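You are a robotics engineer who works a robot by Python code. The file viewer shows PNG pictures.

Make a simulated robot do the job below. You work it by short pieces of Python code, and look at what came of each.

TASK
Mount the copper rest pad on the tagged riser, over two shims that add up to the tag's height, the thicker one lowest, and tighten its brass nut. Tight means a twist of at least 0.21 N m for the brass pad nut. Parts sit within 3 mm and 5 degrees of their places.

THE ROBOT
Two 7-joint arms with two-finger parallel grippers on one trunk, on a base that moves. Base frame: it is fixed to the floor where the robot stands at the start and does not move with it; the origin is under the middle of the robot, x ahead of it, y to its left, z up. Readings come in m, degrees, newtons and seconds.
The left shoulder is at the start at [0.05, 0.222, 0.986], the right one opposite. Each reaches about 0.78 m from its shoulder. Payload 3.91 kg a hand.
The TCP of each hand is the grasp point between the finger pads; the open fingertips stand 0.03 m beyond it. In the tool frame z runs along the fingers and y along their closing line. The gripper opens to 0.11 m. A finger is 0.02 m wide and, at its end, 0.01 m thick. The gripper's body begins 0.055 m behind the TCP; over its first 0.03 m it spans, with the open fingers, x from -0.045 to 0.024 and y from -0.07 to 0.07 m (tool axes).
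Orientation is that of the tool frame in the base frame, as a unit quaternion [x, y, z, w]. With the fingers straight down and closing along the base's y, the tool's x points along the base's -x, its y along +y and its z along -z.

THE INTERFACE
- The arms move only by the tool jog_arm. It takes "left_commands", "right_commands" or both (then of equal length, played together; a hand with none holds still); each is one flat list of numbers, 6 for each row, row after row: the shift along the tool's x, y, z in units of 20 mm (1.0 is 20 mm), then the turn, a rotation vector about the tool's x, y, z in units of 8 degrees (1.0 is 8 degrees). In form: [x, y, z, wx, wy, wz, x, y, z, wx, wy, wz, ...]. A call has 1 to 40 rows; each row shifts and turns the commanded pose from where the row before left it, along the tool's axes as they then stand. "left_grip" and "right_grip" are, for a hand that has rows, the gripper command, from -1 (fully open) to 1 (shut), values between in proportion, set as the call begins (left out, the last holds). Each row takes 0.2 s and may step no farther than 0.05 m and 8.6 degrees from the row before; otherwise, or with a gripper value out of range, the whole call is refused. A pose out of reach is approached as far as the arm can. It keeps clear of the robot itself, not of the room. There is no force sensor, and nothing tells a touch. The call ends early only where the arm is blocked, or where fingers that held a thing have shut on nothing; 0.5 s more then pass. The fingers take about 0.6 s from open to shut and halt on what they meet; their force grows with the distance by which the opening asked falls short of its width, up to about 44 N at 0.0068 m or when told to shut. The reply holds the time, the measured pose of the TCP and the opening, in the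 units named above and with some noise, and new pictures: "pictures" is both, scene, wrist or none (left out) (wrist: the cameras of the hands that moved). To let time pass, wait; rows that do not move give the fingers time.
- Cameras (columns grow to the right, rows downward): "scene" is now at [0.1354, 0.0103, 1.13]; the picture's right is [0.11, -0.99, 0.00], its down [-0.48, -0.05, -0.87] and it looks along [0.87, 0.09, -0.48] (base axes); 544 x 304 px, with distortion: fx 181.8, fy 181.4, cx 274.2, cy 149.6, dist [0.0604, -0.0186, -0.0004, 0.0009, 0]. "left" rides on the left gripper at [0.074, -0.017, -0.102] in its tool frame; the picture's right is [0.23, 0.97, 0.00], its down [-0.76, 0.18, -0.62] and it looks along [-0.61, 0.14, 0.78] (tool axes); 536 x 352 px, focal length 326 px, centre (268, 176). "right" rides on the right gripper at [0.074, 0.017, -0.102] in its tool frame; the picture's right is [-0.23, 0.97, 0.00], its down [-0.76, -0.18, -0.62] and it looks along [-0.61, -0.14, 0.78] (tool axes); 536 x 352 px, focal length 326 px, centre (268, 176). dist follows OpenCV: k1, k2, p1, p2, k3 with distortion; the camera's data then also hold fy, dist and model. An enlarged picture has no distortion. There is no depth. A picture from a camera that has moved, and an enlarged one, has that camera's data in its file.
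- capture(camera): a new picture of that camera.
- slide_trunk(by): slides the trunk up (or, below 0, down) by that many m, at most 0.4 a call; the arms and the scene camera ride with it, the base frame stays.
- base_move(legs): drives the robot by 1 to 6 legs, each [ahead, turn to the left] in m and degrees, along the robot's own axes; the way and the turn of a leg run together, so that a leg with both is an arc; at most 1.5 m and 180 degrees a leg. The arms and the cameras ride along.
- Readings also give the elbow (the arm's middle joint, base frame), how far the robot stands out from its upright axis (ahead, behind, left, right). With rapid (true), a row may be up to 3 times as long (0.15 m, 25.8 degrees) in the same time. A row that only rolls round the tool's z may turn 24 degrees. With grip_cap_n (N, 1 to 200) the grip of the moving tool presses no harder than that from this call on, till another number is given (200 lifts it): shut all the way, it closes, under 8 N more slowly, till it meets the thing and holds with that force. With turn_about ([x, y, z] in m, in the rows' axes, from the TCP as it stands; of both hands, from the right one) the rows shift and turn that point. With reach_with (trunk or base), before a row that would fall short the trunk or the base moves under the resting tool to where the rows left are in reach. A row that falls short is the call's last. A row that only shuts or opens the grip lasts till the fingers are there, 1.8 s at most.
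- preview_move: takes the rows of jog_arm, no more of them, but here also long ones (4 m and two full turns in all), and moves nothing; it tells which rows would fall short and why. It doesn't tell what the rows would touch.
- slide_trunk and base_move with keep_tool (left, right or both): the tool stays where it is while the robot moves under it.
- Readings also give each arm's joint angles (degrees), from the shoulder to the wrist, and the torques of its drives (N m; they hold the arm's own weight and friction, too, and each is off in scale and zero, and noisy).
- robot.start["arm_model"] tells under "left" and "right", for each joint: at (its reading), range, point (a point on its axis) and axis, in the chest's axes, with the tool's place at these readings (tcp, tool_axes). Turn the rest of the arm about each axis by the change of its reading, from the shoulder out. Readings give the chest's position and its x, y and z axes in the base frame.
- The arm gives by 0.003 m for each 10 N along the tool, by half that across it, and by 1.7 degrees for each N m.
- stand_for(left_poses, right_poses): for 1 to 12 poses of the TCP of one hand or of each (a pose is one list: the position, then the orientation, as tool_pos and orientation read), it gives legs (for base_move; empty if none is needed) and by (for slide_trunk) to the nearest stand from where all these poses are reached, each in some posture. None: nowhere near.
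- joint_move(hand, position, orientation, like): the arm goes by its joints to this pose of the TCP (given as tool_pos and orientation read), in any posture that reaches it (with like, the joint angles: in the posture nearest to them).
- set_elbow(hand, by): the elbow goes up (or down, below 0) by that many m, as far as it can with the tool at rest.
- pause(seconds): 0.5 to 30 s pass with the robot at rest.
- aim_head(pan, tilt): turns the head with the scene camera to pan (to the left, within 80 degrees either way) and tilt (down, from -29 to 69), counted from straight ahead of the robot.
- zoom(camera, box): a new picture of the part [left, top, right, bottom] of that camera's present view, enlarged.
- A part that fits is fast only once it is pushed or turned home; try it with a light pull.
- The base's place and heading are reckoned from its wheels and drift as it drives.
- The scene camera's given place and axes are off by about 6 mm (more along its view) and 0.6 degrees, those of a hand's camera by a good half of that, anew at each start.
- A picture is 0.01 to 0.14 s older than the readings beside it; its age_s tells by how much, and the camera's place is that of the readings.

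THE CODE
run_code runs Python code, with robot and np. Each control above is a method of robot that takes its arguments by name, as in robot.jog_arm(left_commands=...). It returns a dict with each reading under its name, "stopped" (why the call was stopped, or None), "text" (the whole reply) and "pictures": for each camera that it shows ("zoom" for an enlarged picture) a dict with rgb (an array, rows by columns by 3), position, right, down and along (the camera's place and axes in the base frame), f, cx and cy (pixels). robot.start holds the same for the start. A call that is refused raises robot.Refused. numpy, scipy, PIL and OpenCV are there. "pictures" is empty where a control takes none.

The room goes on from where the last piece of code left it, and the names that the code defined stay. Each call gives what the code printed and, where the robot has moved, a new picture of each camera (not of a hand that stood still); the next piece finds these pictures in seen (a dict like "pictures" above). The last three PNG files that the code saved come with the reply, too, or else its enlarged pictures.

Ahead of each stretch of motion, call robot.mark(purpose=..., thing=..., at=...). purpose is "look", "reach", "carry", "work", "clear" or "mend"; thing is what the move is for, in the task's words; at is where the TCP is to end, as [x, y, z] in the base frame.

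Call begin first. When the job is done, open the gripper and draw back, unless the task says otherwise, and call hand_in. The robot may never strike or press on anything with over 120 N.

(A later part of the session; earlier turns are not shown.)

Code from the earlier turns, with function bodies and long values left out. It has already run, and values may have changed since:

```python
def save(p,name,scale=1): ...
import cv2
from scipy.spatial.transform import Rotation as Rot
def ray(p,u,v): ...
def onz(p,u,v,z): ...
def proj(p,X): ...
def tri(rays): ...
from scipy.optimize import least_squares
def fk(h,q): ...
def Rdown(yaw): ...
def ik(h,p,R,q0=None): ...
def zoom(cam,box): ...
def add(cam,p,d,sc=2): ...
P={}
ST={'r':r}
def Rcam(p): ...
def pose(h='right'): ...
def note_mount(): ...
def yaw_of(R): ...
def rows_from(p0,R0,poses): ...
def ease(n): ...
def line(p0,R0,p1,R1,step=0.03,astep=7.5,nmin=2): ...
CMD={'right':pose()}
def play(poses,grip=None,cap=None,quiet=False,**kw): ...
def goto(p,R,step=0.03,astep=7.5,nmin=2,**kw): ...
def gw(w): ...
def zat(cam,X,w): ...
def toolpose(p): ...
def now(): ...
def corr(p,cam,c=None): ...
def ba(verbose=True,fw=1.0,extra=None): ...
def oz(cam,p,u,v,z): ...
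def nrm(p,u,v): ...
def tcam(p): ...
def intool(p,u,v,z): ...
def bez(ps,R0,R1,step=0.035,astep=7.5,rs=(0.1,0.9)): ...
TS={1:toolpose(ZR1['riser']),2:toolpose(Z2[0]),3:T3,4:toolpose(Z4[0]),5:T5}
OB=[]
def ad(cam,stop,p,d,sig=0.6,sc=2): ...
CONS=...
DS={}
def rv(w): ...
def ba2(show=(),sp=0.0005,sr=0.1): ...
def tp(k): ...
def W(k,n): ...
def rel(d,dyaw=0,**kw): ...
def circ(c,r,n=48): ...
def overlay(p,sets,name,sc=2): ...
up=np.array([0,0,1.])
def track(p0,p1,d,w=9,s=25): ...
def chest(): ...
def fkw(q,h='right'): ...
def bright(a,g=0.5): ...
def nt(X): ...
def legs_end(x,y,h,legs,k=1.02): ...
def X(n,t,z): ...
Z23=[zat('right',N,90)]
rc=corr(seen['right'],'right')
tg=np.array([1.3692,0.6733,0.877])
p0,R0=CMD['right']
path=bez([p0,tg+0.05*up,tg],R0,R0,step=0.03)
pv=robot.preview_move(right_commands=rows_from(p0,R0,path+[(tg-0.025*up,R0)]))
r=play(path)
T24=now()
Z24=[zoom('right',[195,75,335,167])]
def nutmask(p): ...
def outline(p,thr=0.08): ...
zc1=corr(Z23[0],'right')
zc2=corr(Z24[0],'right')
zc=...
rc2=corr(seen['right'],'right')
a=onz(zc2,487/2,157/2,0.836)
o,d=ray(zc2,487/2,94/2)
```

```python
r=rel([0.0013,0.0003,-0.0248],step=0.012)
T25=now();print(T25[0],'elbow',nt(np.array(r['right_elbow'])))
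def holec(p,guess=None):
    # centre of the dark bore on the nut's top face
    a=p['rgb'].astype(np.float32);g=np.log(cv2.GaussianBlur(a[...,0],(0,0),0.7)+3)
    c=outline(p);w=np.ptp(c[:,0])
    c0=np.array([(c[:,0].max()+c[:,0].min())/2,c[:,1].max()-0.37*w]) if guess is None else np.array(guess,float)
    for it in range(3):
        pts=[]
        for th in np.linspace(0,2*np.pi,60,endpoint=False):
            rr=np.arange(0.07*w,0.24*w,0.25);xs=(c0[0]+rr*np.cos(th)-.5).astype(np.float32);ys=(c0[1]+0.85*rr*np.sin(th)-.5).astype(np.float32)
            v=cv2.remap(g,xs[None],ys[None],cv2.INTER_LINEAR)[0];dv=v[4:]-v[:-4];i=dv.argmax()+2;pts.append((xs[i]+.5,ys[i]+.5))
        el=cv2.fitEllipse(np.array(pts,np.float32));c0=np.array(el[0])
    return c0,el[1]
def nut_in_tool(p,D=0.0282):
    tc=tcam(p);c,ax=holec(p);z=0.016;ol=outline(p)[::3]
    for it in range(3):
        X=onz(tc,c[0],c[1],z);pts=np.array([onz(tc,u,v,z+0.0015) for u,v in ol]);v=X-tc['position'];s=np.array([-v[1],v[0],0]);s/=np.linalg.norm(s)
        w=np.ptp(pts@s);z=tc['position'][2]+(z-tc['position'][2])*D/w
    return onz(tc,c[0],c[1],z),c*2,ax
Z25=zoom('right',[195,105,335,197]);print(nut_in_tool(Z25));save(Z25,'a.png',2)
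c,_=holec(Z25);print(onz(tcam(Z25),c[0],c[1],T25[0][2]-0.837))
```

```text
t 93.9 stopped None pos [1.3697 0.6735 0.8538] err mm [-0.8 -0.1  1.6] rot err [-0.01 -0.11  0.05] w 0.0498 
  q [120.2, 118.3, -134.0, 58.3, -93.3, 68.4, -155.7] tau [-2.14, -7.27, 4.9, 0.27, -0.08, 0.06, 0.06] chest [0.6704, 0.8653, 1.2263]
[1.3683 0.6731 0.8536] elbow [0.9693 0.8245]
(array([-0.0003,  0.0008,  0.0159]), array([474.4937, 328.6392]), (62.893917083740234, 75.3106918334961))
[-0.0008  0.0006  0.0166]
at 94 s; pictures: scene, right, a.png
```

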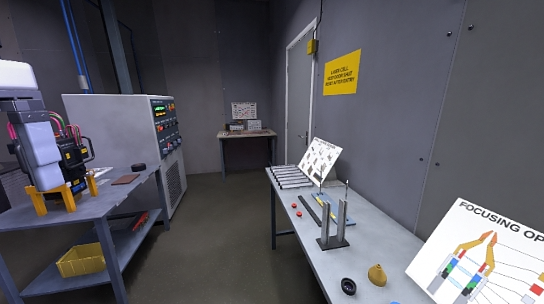

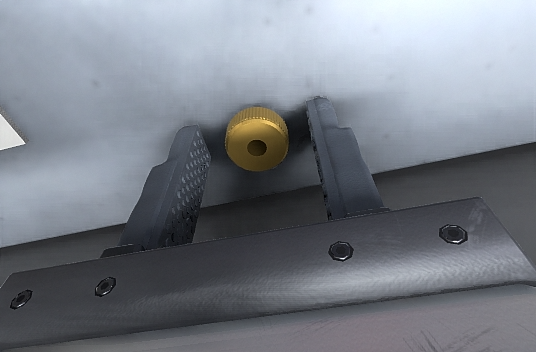

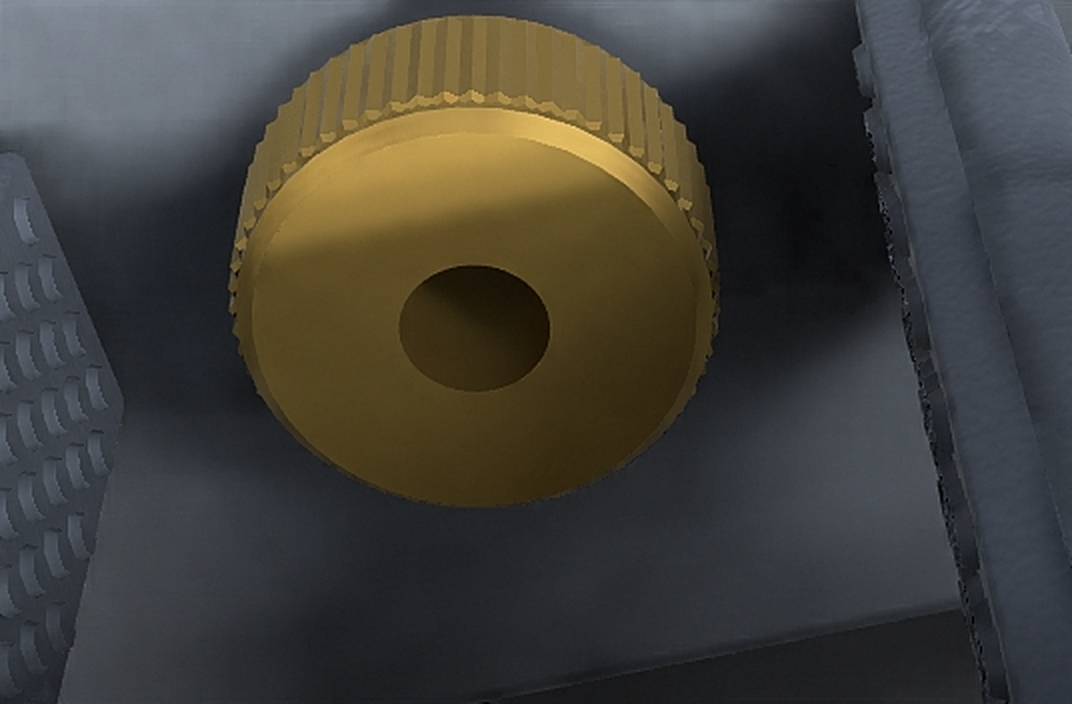

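```python
r=play([CMD['right']],grip=1,cap=30)
assert 0.024<r['right_width']<0.031
cp,cR=chest();hd=np.degrees(np.arctan2(cR[1,0],cR[0,0]))
tg=cp+cR@np.array([0.385,-0.21,0.0]);tg[2]=1.21
p0,R0=CMD['right']
path=bez([p0,p0+0.13*up,X(1.10,0.96,1.0),X(0.97,1.15,1.03),tg],R0,Rdown(hd+20),step=0.045,astep=8,rs=(0.25,1.0))
print(np.array([np.r_[nt(p),p[2],yaw_of(R)] for p,R in path]))
pv=robot.preview_move(right_commands=rows_from(p0,R0,path));print(pv['text'])
assert 'every row' in pv['text']
robot.mark(purpose='carry',thing='brass nut',at=[0.962,0.086,0.957])
r=play(path)
Z26=zoom('right',[195,105,335,197]);print(nut_in_tool(Z26));save(Z26,'a.png',2)
x,y,h=r['robot x, y, heading']
s=least_squares(lambda v:np.r_[(np.array(legs_end(x,y,h,[[v[0],v[1]],[-0.04,v[2]]]))-[0.536,0.19,14])*[100,100,0.1]],[-0.65,20,-70]);LEGS=[[float(s.x[0]),float(s.x[1])],[-0.04,float(s.x[2])]];print(LEGS,s.cost)
```

```text
t 95.1 stopped None pos [1.3697 0.6737 0.854 ] err mm [-0.8  0.1  1.8] rot err [-0.02 -0.23  0.05] w 0.0266 
  q [120.1, 118.4, -134.0, 58.3, -93.3, 68.3, -155.7] tau [-1.7, -7.08, 4.64, -0.05, -0.07, 0.05, 0.02] chest [0.6703, 0.8653, 1.2263]
[[  1.2226   0.9144   0.8664 -10.6   ]
 [  1.2197   0.9157   0.8857 -10.6   ]
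 [  1.2122   0.9194   0.9084 -10.6   ]
 [  1.1982   0.9273   0.9319 -10.6   ]
 [  1.1779   0.9403   0.9531 -10.6   ]
 [  1.1534   0.9581   0.9712 -10.6   ]
 [  1.1264   0.9797   0.9869  -8.3832]
 [  1.0981   1.0042   1.0012  -1.0774]
 [  1.0691   1.0308   1.0151   6.5165]
 [  1.04     1.0588   1.0291  14.3025]
 [  1.0111   1.0874   1.0437  22.1846]
 [  0.9826   1.1161   1.0591  30.0667]
 [  0.9549   1.1443   1.0754  37.8528]
 [  0.9282   1.1714   1.0923  45.4467]
 [  0.9027   1.197    1.1098  52.7524]
 [  0.8788   1.2206   1.1274  59.6739]
 [  0.8566   1.242    1.1448  66.115 ]
 [  0.8366   1.2609   1.1615  71.9798]
 [  0.8189   1.2771   1.1768  77.1721]
 [  0.8039   1.2905   1.1904  81.596 ]
 [  0.7919   1.301    1.2016  85.1552]
 [  0.7831   1.3085   1.21    87.7539]]
every row is in reach
t 100.1 stopped None pos [1.0055 1.1403 1.2139] err mm [-4.9 -1.8  3.9] rot err [ 0.32 -0.17 -0.02] w 0.0266 
  q [114.0, 50.4, -84.8, 108.2, -67.6, 107.0, -138.1] tau [9.43, -1.36, 5.53, -1.7, -0.08, -0.01, 0.04] chest [0.6705, 0.8653, 1.2257]
(array([-0.003 , -0.0008,  0.0205]), array([462.3889, 327.9729]), (62.65674591064453, 74.76373291015625))
[[-0.658870185127361, 24.573924856355404], [-0.04, -77.41706211125769]] 4.720282760425225e-23
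at 100 s; pictures: scene, right, a.png
```

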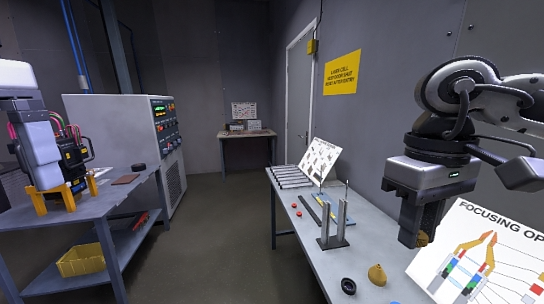

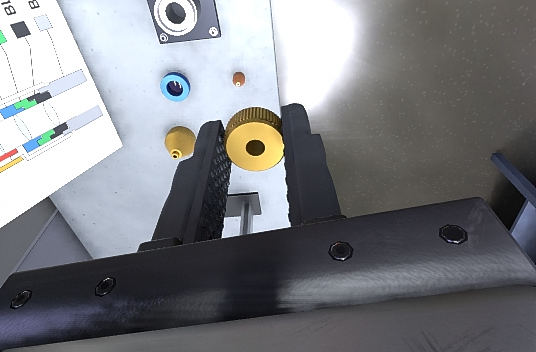

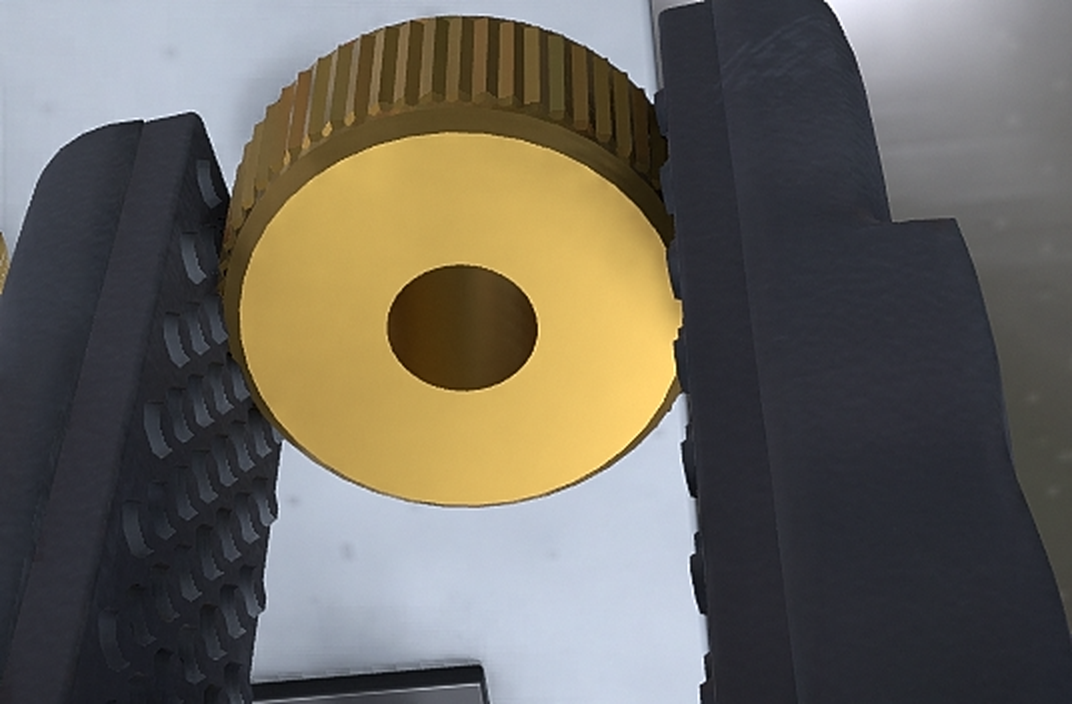

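```python
r=robot.base_move(legs=LEGS);ST['r']=r;print(r['stopped'],r['robot x, y, heading'],r.get('cut short'),r['right_tool_pos'])
if not r['stopped']:
    r=robot.slide_trunk(by=-0.205);ST['r']=r
    r=robot.aim_head(pan=-32,tilt=36);ST['r']=r
print(r['text'])
CMD['right']=now();CMD['left']=pose('left')
s9=r['pictures']['scene']
Z27=[zat('scene',[0.955,0.07,0.885],115),robot.capture(camera='right')['pictures']['right']]
for p,n in zip(Z27,'abc'): save(p,n+'.png',2)
```

```text
None [0.5423, 0.2213, 11.7] None [0.9558, 0.0944, 1.2125]
t: 111.8
left_tool_pos: [0.8042, 0.5958, 1.1248]
left_orientation: [-0.105, 0.994, -0.001, 0.0]
left_width: 0.1099
left_joint angles: [156.7, 57.1, -118.3, 96.7, -52.3, 115.4, -140.5]
left_joint torques: [6.38, -5.03, 5.84, -1.89, 0.02, 0.06, -0.12]
left_elbow: [0.5701, 0.6989, 1.1778]
right_tool_pos: [0.9564, 0.0955, 1.0076]
right_orientation: [-0.274, 0.962, 0.0, 0.001]
right_width: 0.0266
right_joint angles: [113.6, 50.7, -84.6, 108.3, -67.6, 107.1, -138.1]
right_joint torques: [9.62, -1.72, 5.27, -2.08, -0.06, 0.05, 0.03]
right_elbow: [0.8613, -0.1617, 1.1054]
trunk travel left (down, up): [-0.263, 0.219]
robot x, y, heading: [0.5422, 0.2213, 11.7]
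stands out: [0.43, 0.293, 0.533, 0.503]
chest position: [0.539, 0.2192, 1.0216]
chest axes: [[0.9785, 0.2064, 0.0], [-0.2064, 0.9785, 0.0], [0.0, 0.0, 1.0]]
head pan, tilt: [-31.9, 36.1]
at 112 s; pictures: scene, right, left, a.png, b.png
```

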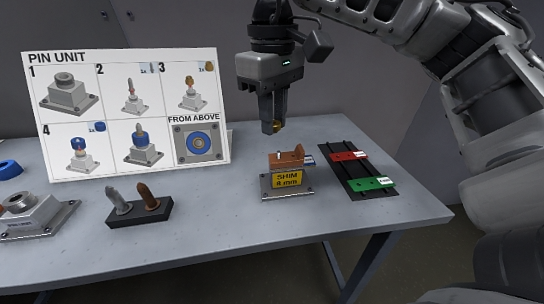

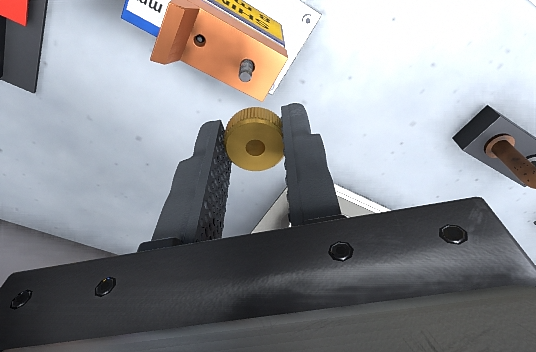

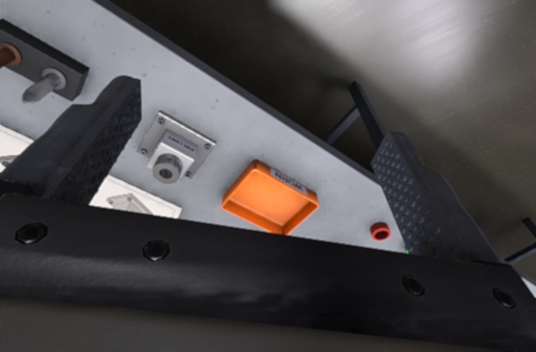

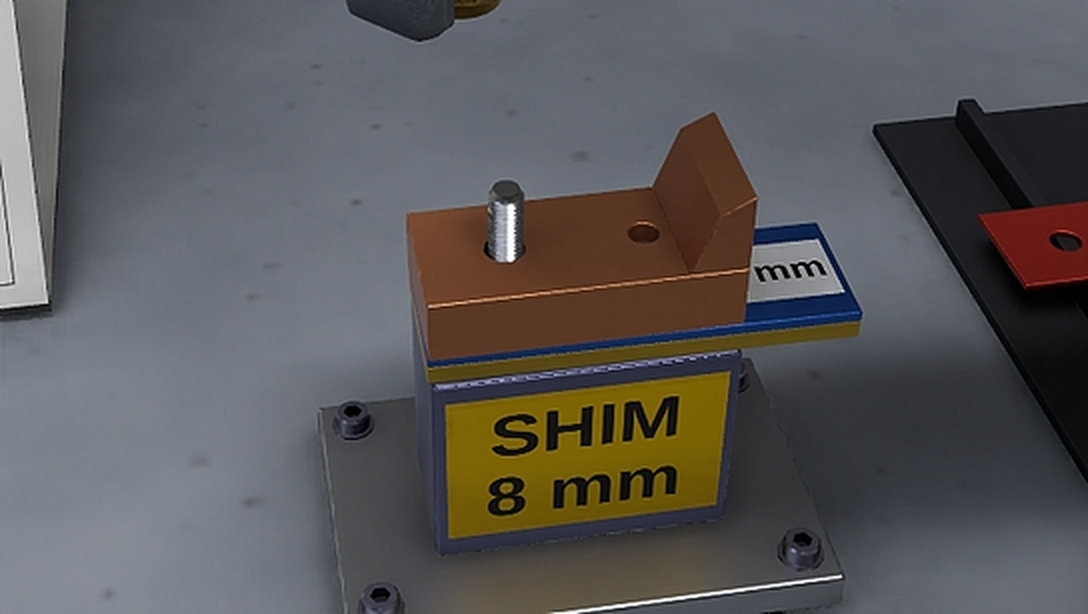

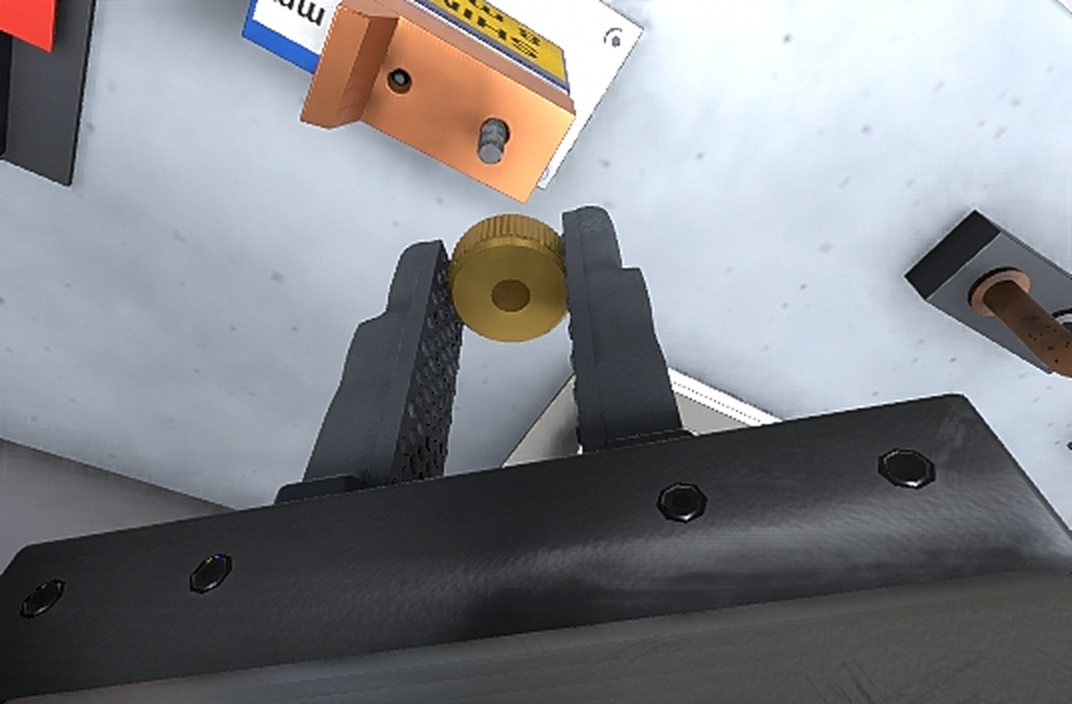

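```python
T27=now()
Z27+= [zoom('right',[140,0,325,121]),zat('scene',T27[0]-0.02*up,70)]
save(Z27[2],'a.png',2);save(Z27[3],'b.png',2)
```

```text
at 112 s; pictures: a.png, b.png
```

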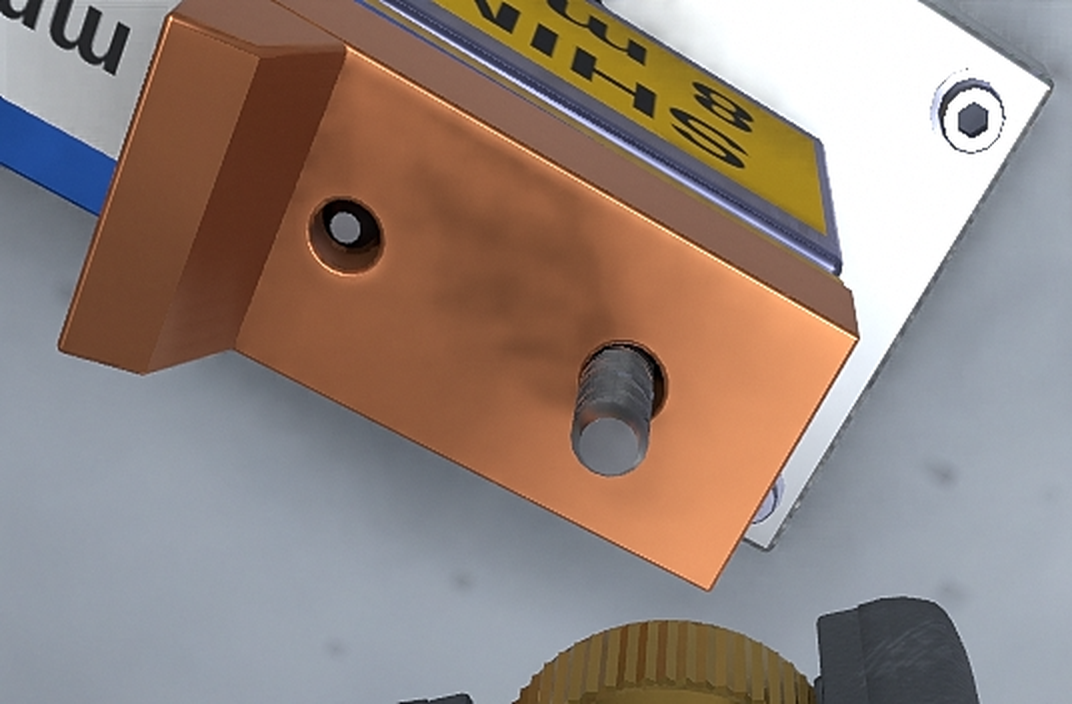

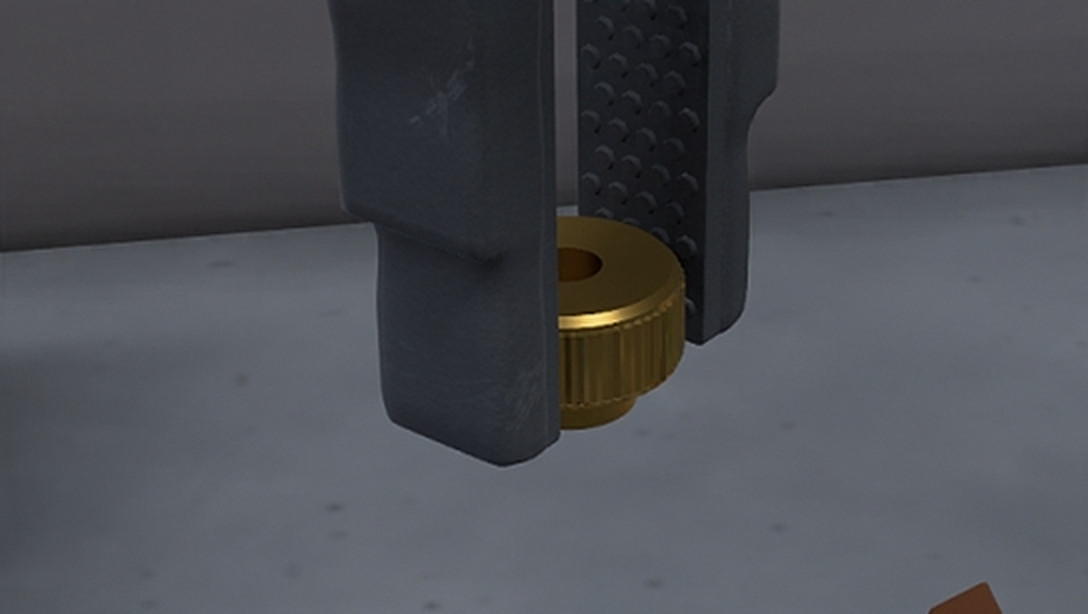

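```python
TS[27]=T27
ad('right',27,Z27[2],{'2stud':(609.5,446),'2dowel':(345,228.5),'2pS':(346,236),'2pLF':(858,338),'2pLB':(709,590),'2iF':(346,45),'2iB':(236,349),'2tTL':(826,236),'2tBL':(813,143),'2bFL':(973,119.5),'2pTB':(58,349)},0.9)
ad('scene',27,Z27[0],{'2stud':(506,189),'2pS':(643.5,232),'2pLF':(427,307),'2pLB':(406,214),'2iF':(693,274),'2iB':(652,187),'2tTL':(444,406),'2tBL':(448,539),'2tTR':(730,372),'2tBR':(714,504),'2bFL':(379,594),'2bFR':(800,538),'2bBL':(351,411),'2pTB':(715,111)},0.8)
SH=['stud','dowel','tTL','tBL','tTR','tBR','bFL','bFR','bBL']
for n in SH:
    o=[o for o in OB if o[3]=='2'+n][0];P['2'+n]=onz(corr(o[2],o[0]),o[4],o[5],P[n][2])
def rigid(X):
    A=np.array([X[n] for n in SH]);B=np.array([X['2'+n] for n in SH]);a=A-A.mean(0);b=B-B.mean(0)
    th=np.arctan2((a[:,0]*b[:,1]-a[:,1]*b[:,0]).sum(),(a[:,:2]*b[:,:2]).sum());c,s=np.cos(th),np.sin(th)
    return np.r_[((a@np.array([[c,s,0],[-s,c,0],[0,0,1]])-b)/0.00005).ravel(),(A-B)[:,2].mean()/0.0003]
CONS.append(rigid)
CONS.append(lambda X:np.array([X['2'+k][2]-X['2pS'][2] for k in('pLF','pLB','iF','iB')])/0.0002)
ba2(show=['2stud','2dowel','2pS','2pLF','2pLB','2iF','2iB','2pTB'])
def scam(p,k):
    q=corr(p,'scene');R=rv(DS[k][3:])@Rcam(q);q['position']=q['position']+DS[k][:3];q['right'],q['down'],q['along']=R.T;return q
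NT=intool(Z26,462.4,328,0.016);print(NT)
t,R=tp(27);sc=scam(Z27[3],27)
overlay(Z27[3],[(proj(sc,t+circ(NT,0.0043)@R.T),(255,0,0)),(proj(sc,t+circ(NT,0.0128)@R.T),(0,255,0)),(proj(sc,t+circ(NT+[0,0,0.018],0.008)@R.T),(0,255,255))],'a.png')
```

```text
cost 80.4 n 259
right [ 4.99 -1.25 -3.02] [0.24 0.32 0.24] 0.0005 sd [0.33 0.35 0.48] [0.1  0.08 0.09]
scene [-0.85  1.47  6.29] [-0.06 -0.46  0.45] 0.0002 sd [0.7  0.72 1.14] [0.1  0.09 0.08]
 stop 13 [0.23 0.04 0.04] [-0.02 -0.02  0.04]
 stop 14 [-0.17 -0.11 -0.21] [-0.01  0.   -0.  ]
 stop 15 [ 0.64 -0.29  0.78] [ 0.04 -0.01 -0.03]
 stop 16 [ 2.13 -0.83  0.05] [-0.04 -0.04  0.02]
 stop 27 [-0.4   0.06  0.18] [ 0.03  0.03 -0.02]
  big scene 9 @f+- [-2.  -0.3]
2dowel [0.9476 0.0544 0.904 ] [0.6  0.49 0.53]
2iB [0.9622 0.046  0.9077] [0.65 0.52 0.64]
2iF [0.9294 0.0513 0.9078] [0.59 0.52 0.63]
2pLB [0.9727 0.1026 0.9077] [0.66 0.5  0.63]
2pLF [0.94   0.1087 0.9077] [0.61 0.5  0.63]
2pS [0.9471 0.0548 0.9077] [0.62 0.51 0.62]
2pTB [0.9596 0.0325 0.9276] [0.72 0.55 0.9 ]
2stud [0.9535 0.0858 0.9236] [0.59 0.48 0.53]
[-0.0002  0.0001  0.016 ]
at 112 s; pictures: a.png
```

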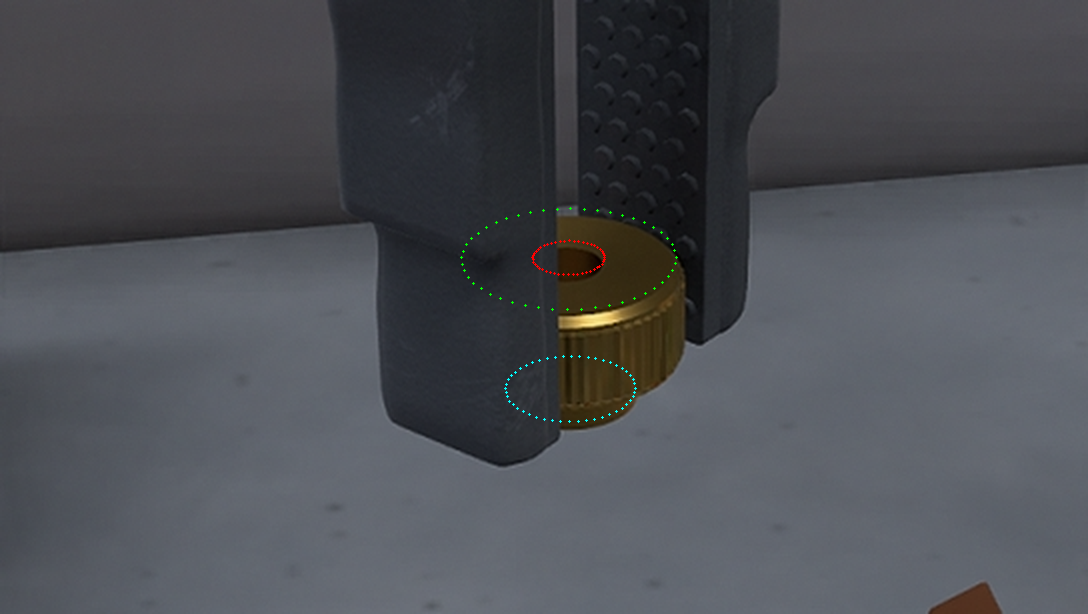

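```python
ad('right',27,{**Z26,**{k:Z27[2][k] for k in('position','right','down','along')}},{'@nut':(462.4,328)},0.8)
ad('scene',27,Z27[3],{'@nut':(566.5,264.5),'2pTB':(988,581)},0.9)
P['@nut']=NT
ba2(show=['2stud','@nut'])
NT=P['@nut'];NB=NT+[0,0,0.018]
R1=Rdown(48);tg=P['2stud']-R1@NB+[0,0,0.003];print(tg)
path=line(*CMD['right'],tg,R1,step=0.016)
spin=[(tg-0.004*up,Rdown(48-a)) for a in np.arange(20,321,20)]
print(robot.preview_move(right_commands=rows_from(*CMD['right'],path+spin))['text'])
robot.mark(purpose='carry',thing='brass nut',at=[float(tg[0]),float(tg[1]),float(tg[2]-0.004)])
r=play(path)
T28=now();print(T28[0])
Z28=[zoom('right',[110,20,340,171]),zat('scene',[0.953,0.07,0.905],100)]
for p,n in zip(Z28,'abc'): save(p,n+'.png',2)
```

```text
cost 81.8 n 262
right [ 4.99 -1.3  -3.05] [0.22 0.32 0.25] 0.0006 sd [0.33 0.35 0.48] [0.1  0.08 0.09]
scene [-0.89  1.47  6.3 ] [-0.06 -0.45  0.45] 0.0002 sd [0.7  0.72 1.14] [0.1  0.09 0.08]
 stop 13 [0.25 0.04 0.04] [-0.02 -0.02  0.04]
 stop 14 [-0.17 -0.12 -0.21] [-0.01  0.   -0.  ]
 stop 15 [ 0.65 -0.28  0.78] [ 0.03 -0.01 -0.02]
 stop 16 [ 2.13 -0.82  0.05] [-0.04 -0.04  0.02]
 stop 27 [-0.44  0.02  0.2 ] [ 0.04  0.02 -0.03]
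  big scene 9 @f+- [-2.  -0.3]
2stud [0.9535 0.0858 0.9236] [0.6  0.48 0.53]
@nut [-0.001  -0.0001  0.0173] [0.45 0.26 0.66]
[0.9528 0.0851 0.9619]
every row is in reach
t 113.0 stopped None pos [0.9522 0.0845 0.9624] err mm [-0.6 -0.6  0.5] rot err [ 0.09 -0.21  0.16] w 0.0266 
  q [107.3, 54.9, -84.5, 114.4, -72.6, 103.4, -154.3] tau [9.56, -1.02, 5.53, -1.33, -0.05, 0.05, 0.05] chest [0.539, 0.2192, 1.0216]
[0.9516 0.0834 0.9617]
at 113 s; pictures: scene, right, a.png, b.png
```

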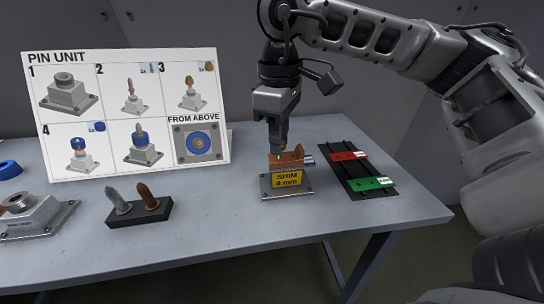

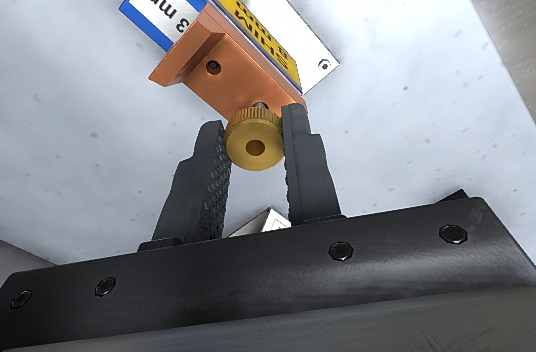

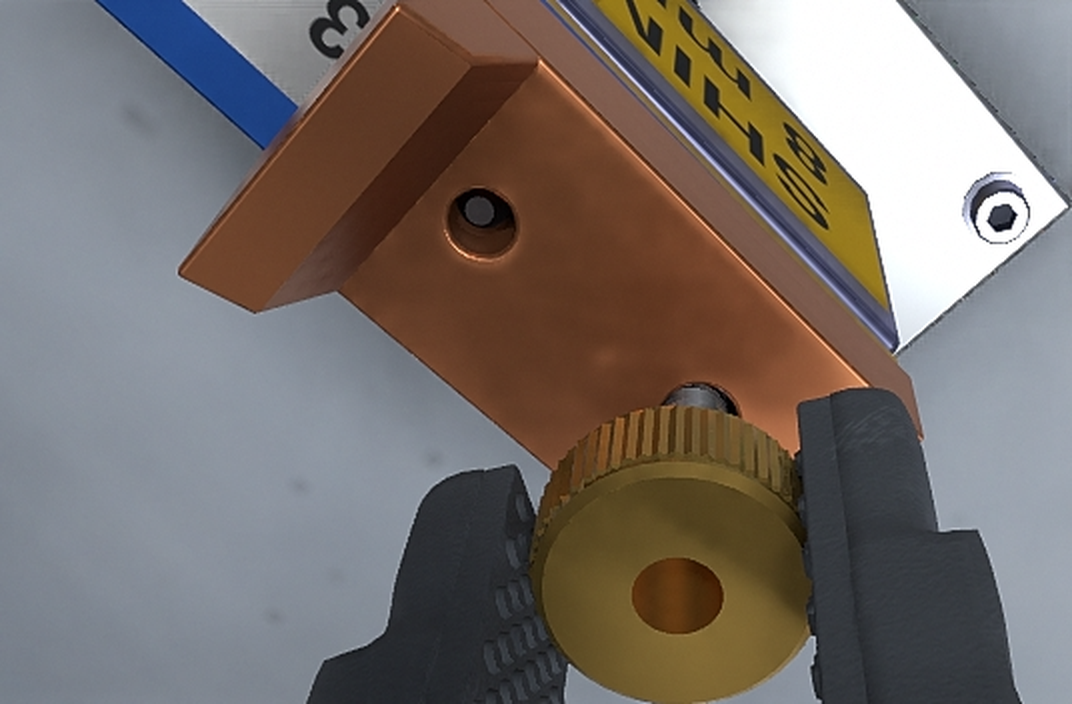

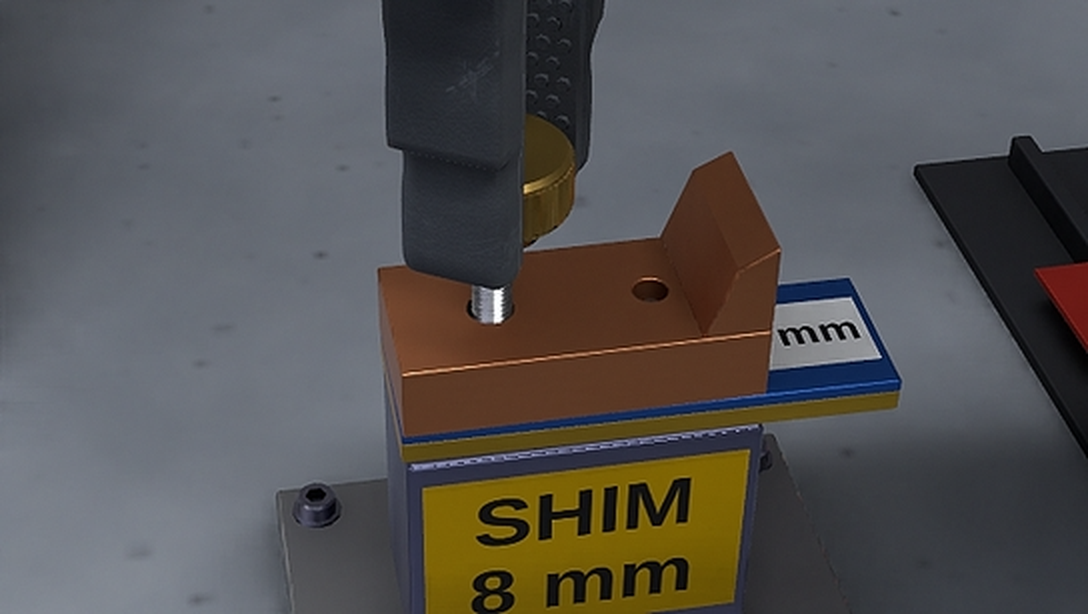

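```python
TS[28]=T28
ad('right',28,Z28[0],{'2dowel':(480,211),'2pS':(481,225),'2iF':(538,61),'2iB':(340,291),'2tTL':(890,315),'2tBL':(863,193),'2bFL':(1002,217),'2pTB':(178,273)},0.9)
ad('scene',28,Z28[1],{'2pS':(650,290),'2pLF':(401,375),'2pLB':(376,268),'2iF':(705,337),'2iB':(660,238),'2tTL':(421,489),'2tTR':(749,449),'2bBL':(316,494),'2pTB':(733,151)},0.8)
ba2(show=['2stud','@nut'])
NT=P['@nut'];NB=NT+[0,0,0.018];t,R=tp(28);print((t+R@NB-P['2stud'])*1e3,t,R[:,2])
sc=scam(Z28[1],28)
overlay(Z28[1],[(proj(sc,t+circ(NT+[0,0,0.002],0.014)@R.T),(255,0,0)),(proj(sc,t+circ(NT,0.0128)@R.T),(0,255,0)),(proj(sc,t+circ(NB,0.008)@R.T),(0,255,255))],'a.png')
```

```text
cost 89.1 n 279
right [ 5.   -1.32 -3.01] [0.2  0.31 0.24] 0.0007 sd [0.32 0.33 0.47] [0.09 0.08 0.09]
scene [-0.82  1.48  6.42] [-0.06 -0.44  0.43] 0.0002 sd [0.69 0.71 1.13] [0.1  0.09 0.08]
 stop 14 [-0.18 -0.15 -0.24] [-0.01  0.01 -0.  ]
 stop 15 [ 0.62 -0.3   0.77] [ 0.03 -0.01 -0.02]
 stop 16 [ 2.1  -0.83  0.04] [-0.04 -0.04  0.02]
 stop 27 [-0.87 -0.06  0.17] [ 0.04  0.04 -0.04]
 stop 28 [0.4  0.35 0.16] [ 0.04 -0.06 -0.  ]
  big scene 9 @f+- [-2.  -0.3]
2stud [0.9531 0.0857 0.9235] [0.49 0.37 0.51]
@nut [-0.0011 -0.0002  0.0174] [0.42 0.25 0.63]
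[-0.2348 -1.1572  2.9507] [0.952  0.0838 0.9618] [ 0.0029  0.0018 -1.    ]
at 113 s; pictures: a.png
```

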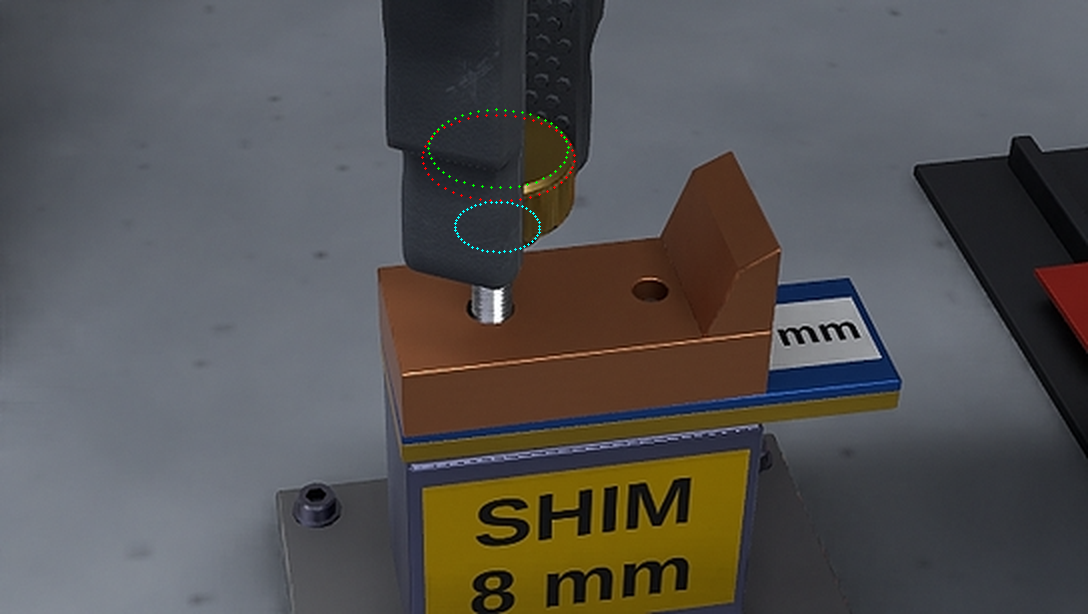

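```python
TAU0=np.array([9.5,-1.3,5.5,-1.4,-0.06,0.03,0.04])
def wrench(r=None):
    r=r or ST['r'];q=np.array(r['right_joint angles']);a,b,_=fkw(q);a=a+b@[0,0,0.03];J=[]
    for i in range(7):
        qq=q.copy();qq[i]+=0.01;a2,b2,_=fkw(qq);a2=a2+b2@[0,0,0.03];J.append(np.r_[a2-a,Rot.from_matrix(b2@b.T).as_rotvec()[2]]/np.radians(0.01))
    sg=np.array([0.35,0.45,0.2,0.2,0.06,0.06,0.03])
    return np.linalg.lstsq(np.array(J)/sg[:,None],(np.array(r['right_joint torques'])-TAU0)/sg,rcond=None)[0].round(2)
p,R=CMD['right']
r=play([(p+np.array([0.0001,0.0010,-z/1000]),R) for z in (1.2,2.6,4,5.4,6.5)])
print('force on the work, torque z',wrench())
T29=now();print(T29[0])
Z29=[zoom('right',[110,20,340,171]),zat('scene',[0.953,0.07,0.905],100)]
for p,n in zip(Z29,'abc'): save(p,n+'.png',2)
D28={'2pS':(481,225),'2iF':(538,61),'2iB':(340,291),'2tTL':(890,315),'2tBL':(863,193),'2bFL':(1002,217),'2pTB':(178,273)}
def pnp(p,d,T):
    tc=tcam(p);Xs=np.array([P[k] for k in d]);uv=np.array(list(d.values()))/2
    def f(x): return np.r_[((proj(tc,(Xs-T[0]-x[:3])@(rv(x[3:])@T[1]))-uv)/0.8).ravel(),x[:3]/0.001,x[3:]/0.002]
    s=least_squares(f,np.zeros(6),x_scale=0.001,loss='soft_l1');return T[0]+s.x[:3],rv(s.x[3:])@T[1],s.cost
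dr=track(Z28[0],Z29[0],D28);t,R,c=pnp(Z29[0],dr,T29);print(len(dr),c,'nut bottom - stud top',(t+R@NB-P['2stud'])*1e3,t)
```

```text
t 114.4 stopped None pos [0.9523 0.0862 0.956 ] err mm [-0.6  0.1  0.6] rot err [ 0.09 -0.21  0.05] w 0.0266 
  q [106.5, 55.0, -84.9, 114.8, -73.4, 102.5, -154.1] tau [9.25, -1.04, 5.35, -1.34, -0.12, -0.03, 0.02] chest [0.539, 0.2192, 1.0216]
force on the work, torque z [ 0.35  0.16 -0.8   0.02]
[0.9528 0.0865 0.9548]
7 3.6904632267402393 nut bottom - stud top [ 0.3997  0.243  -3.7075] [0.9526 0.0851 0.9552]
at 114 s; pictures: scene, right, a.png, b.png
```

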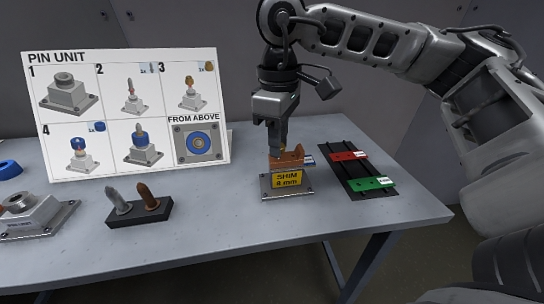

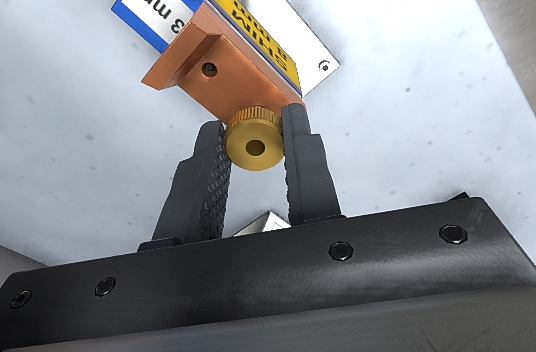

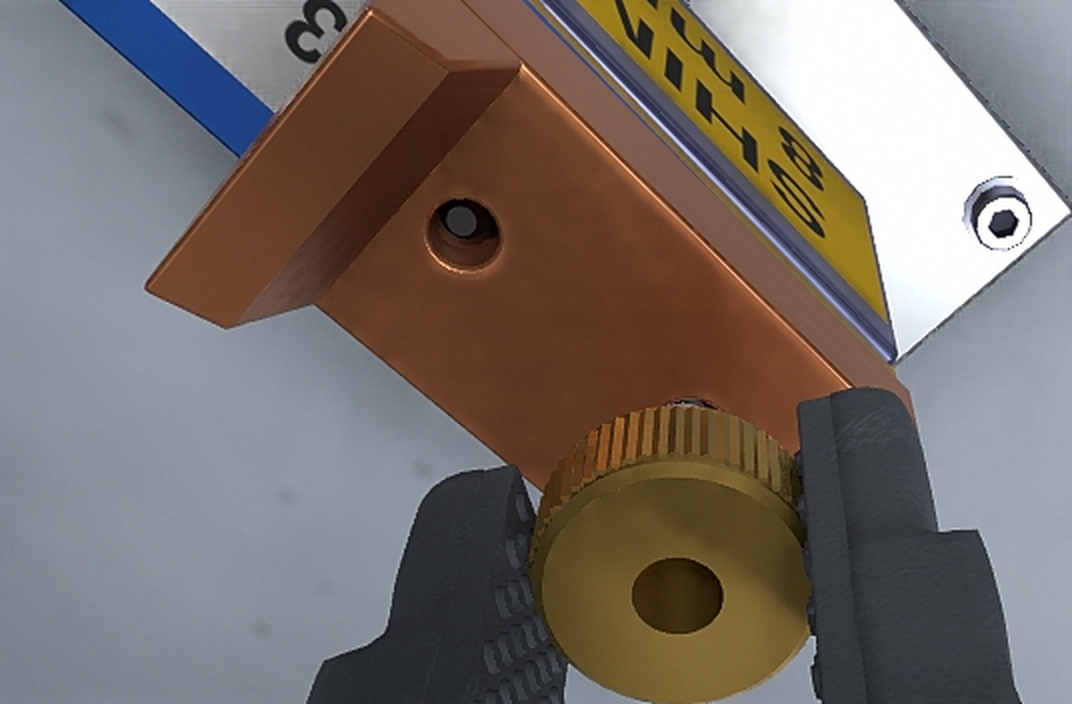

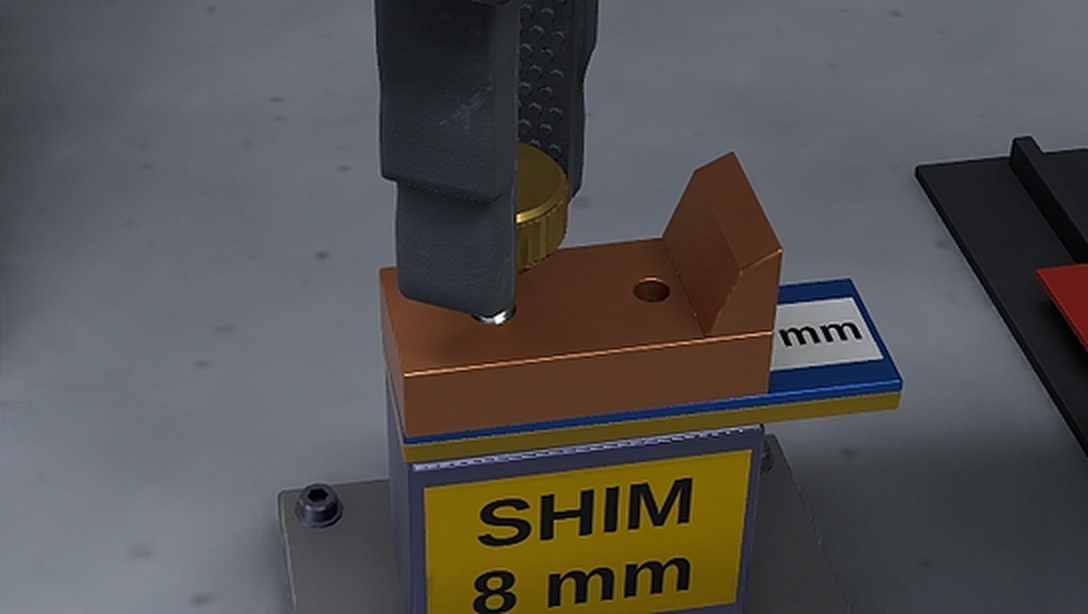

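```python
prev,dprev=Z29[0],dr
for i in range(5):
    p,R=CMD['right']
    r=play([(p-0.0014*up,R),(p-0.0028*up,R)],quiet=True)
    z=zoom('right',[110,20,340,171]);dprev=track(prev,z,dprev);prev=z
    t,R,c=pnp(z,dprev,now());w=wrench()
    print(r['stopped'],'cmd',CMD['right'][0],'F',w,len(dprev),round(c,1),'nut bottom - stud top',((t+R@NB-P['2stud'])*1e3).round(2),r['right_joint torques'])
    if r['stopped'] or w[2]<-3.5: break
Z30=[z,zat('scene',[0.953,0.07,0.905],100)]
for p,n in zip(Z30,'abc'): save(p,n+'.png',2)
```

```text
None cmd [0.9529 0.0861 0.9526] F [ 0.35  0.16 -0.43  0.01] 7 4.9 nut bottom - stud top [-0.17  0.48 -6.39] [9.23, -0.86, 5.53, -1.28, -0.13, -0.03, 0.03]
None cmd [0.9529 0.0861 0.9498] F [-1.72  1.37 -0.82  0.  ] 7 6.0 nut bottom - stud top [-0.44  0.18 -8.71] [9.01, -1.63, 5.4, -0.79, 0.37, -0.16, 0.04]
None cmd [0.9529 0.0861 0.947 ] F [-3.23  1.16 -2.4  -0.02] 7 3.3 nut bottom - stud top [-0.26  0.2  -9.76] [8.07, -1.55, 5.0, -0.17, 0.65, -0.02, 0.06]
None cmd [0.9529 0.0861 0.9442] F [-1.93  1.85 -9.49  0.03] 7 3.3 nut bottom - stud top [ -0.03  -0.11 -10.56] [5.74, -1.51, 3.3, 0.14, 0.44, -0.24, 0.01]
at 117 s; pictures: scene, right, a.png, b.png
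```

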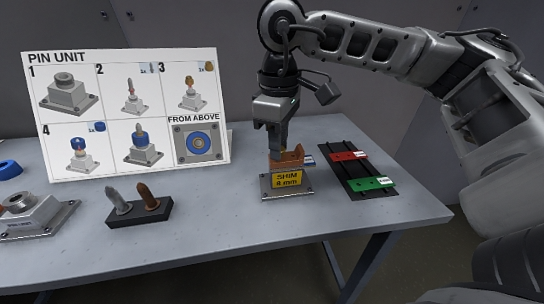

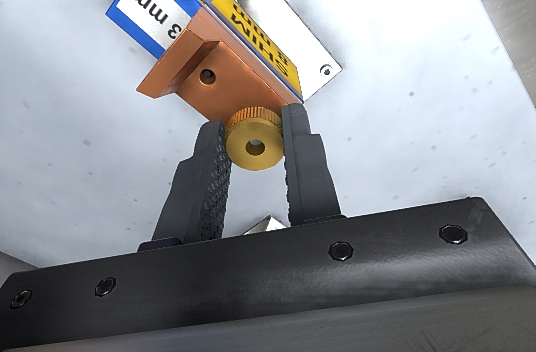

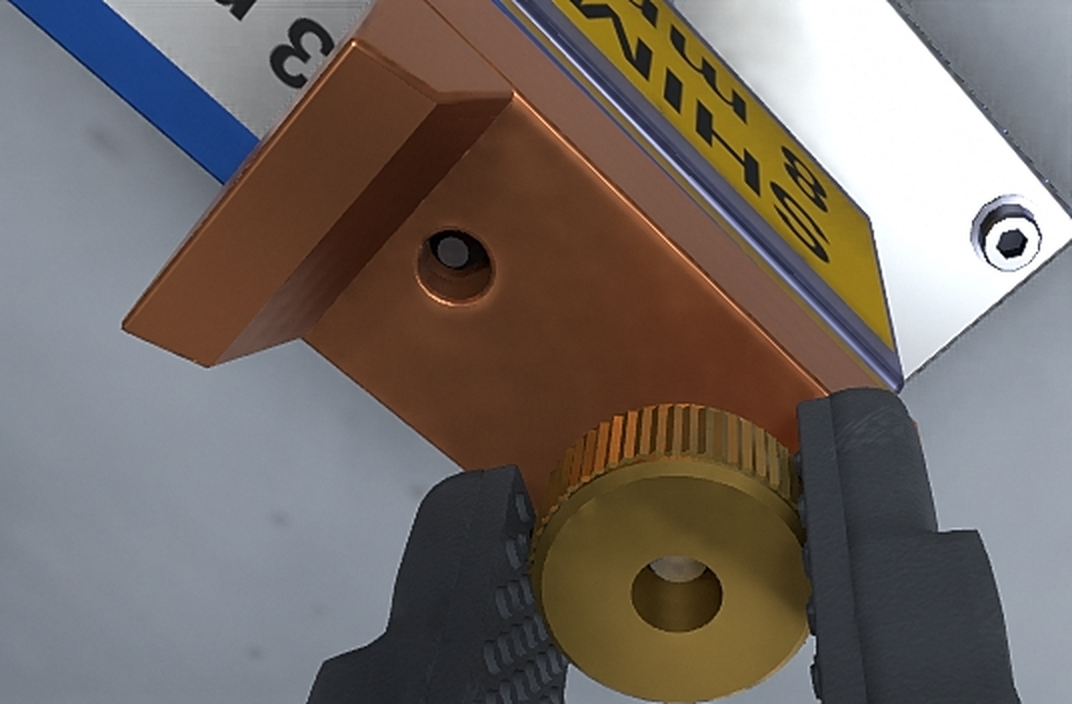

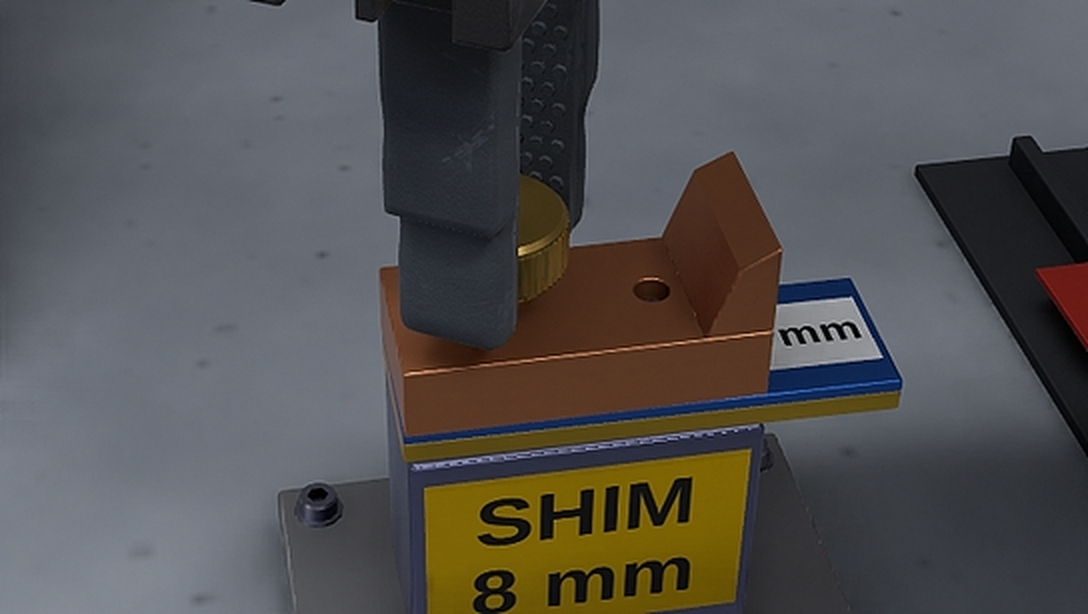

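```python
def spin(deg,axis=(0,0),grip=None,cap=None,vmax=23.9,pre=0):
    n=int(np.ceil(abs(deg)/vmax+ (0.8 if abs(deg)>60 else 0)));w=np.ones(n)
    if abs(deg)>60: w[0]=w[-1]=0.6
    w=w/w.sum()*deg;rows=[0.]*6*pre
    for a in w: rows+=[0.,0.,0.,0.,0.,float(a/8)]
    kw={}
    if grip is not None: kw['right_grip']=float(grip)
    if cap is not None: kw['grip_cap_n']=cap
    ax=np.array([axis[0],axis[1],0.])
    if np.any(ax): kw['turn_about']=[float(x) for x in ax]
    r=robot.jog_arm(right_commands=rows,**kw);ST['r']=r
    p,R=CMD['right'];R2=R@rv([0,0,np.radians(deg)]);CMD['right']=(p+R@ax-R2@ax,R2);pm,Rm=pose()
    print('t',r['t'],r['stopped'],'pos',pm,'err',((pm-CMD['right'][0])*1e3).round(1),'rot err',np.degrees(Rot.from_matrix(Rm@R2.T).as_rotvec()).round(1),'w',r['right_width'],'q7',r['right_joint angles'][6],'tau7',r['right_joint torques'][6],'F',wrench())
    return r
robot.mark(purpose='work',thing='brass nut',at=[0.953,0.0857,0.943])
r=spin(150,axis=NT[:2],cap=22)
Z31=[robot.capture(camera='right')['pictures']['right'],zat('scene',[0.953,0.07,0.905],100)]
save(zoom('right',[150,80,370,224]),'a.png',2);save(Z31[1],'b.png',2)
```

```text
t 118.9 None pos [0.9544 0.0855 0.9462] err [ 0.3 -2.4  2. ] rot err [-0.2  0.   0.2] w 0.0266 q7 -5.7 tau7 0.08 F [ 2.11  7.44 -5.32 -0.04]
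at 119 s; pictures: scene, right, a.png, b.png
```

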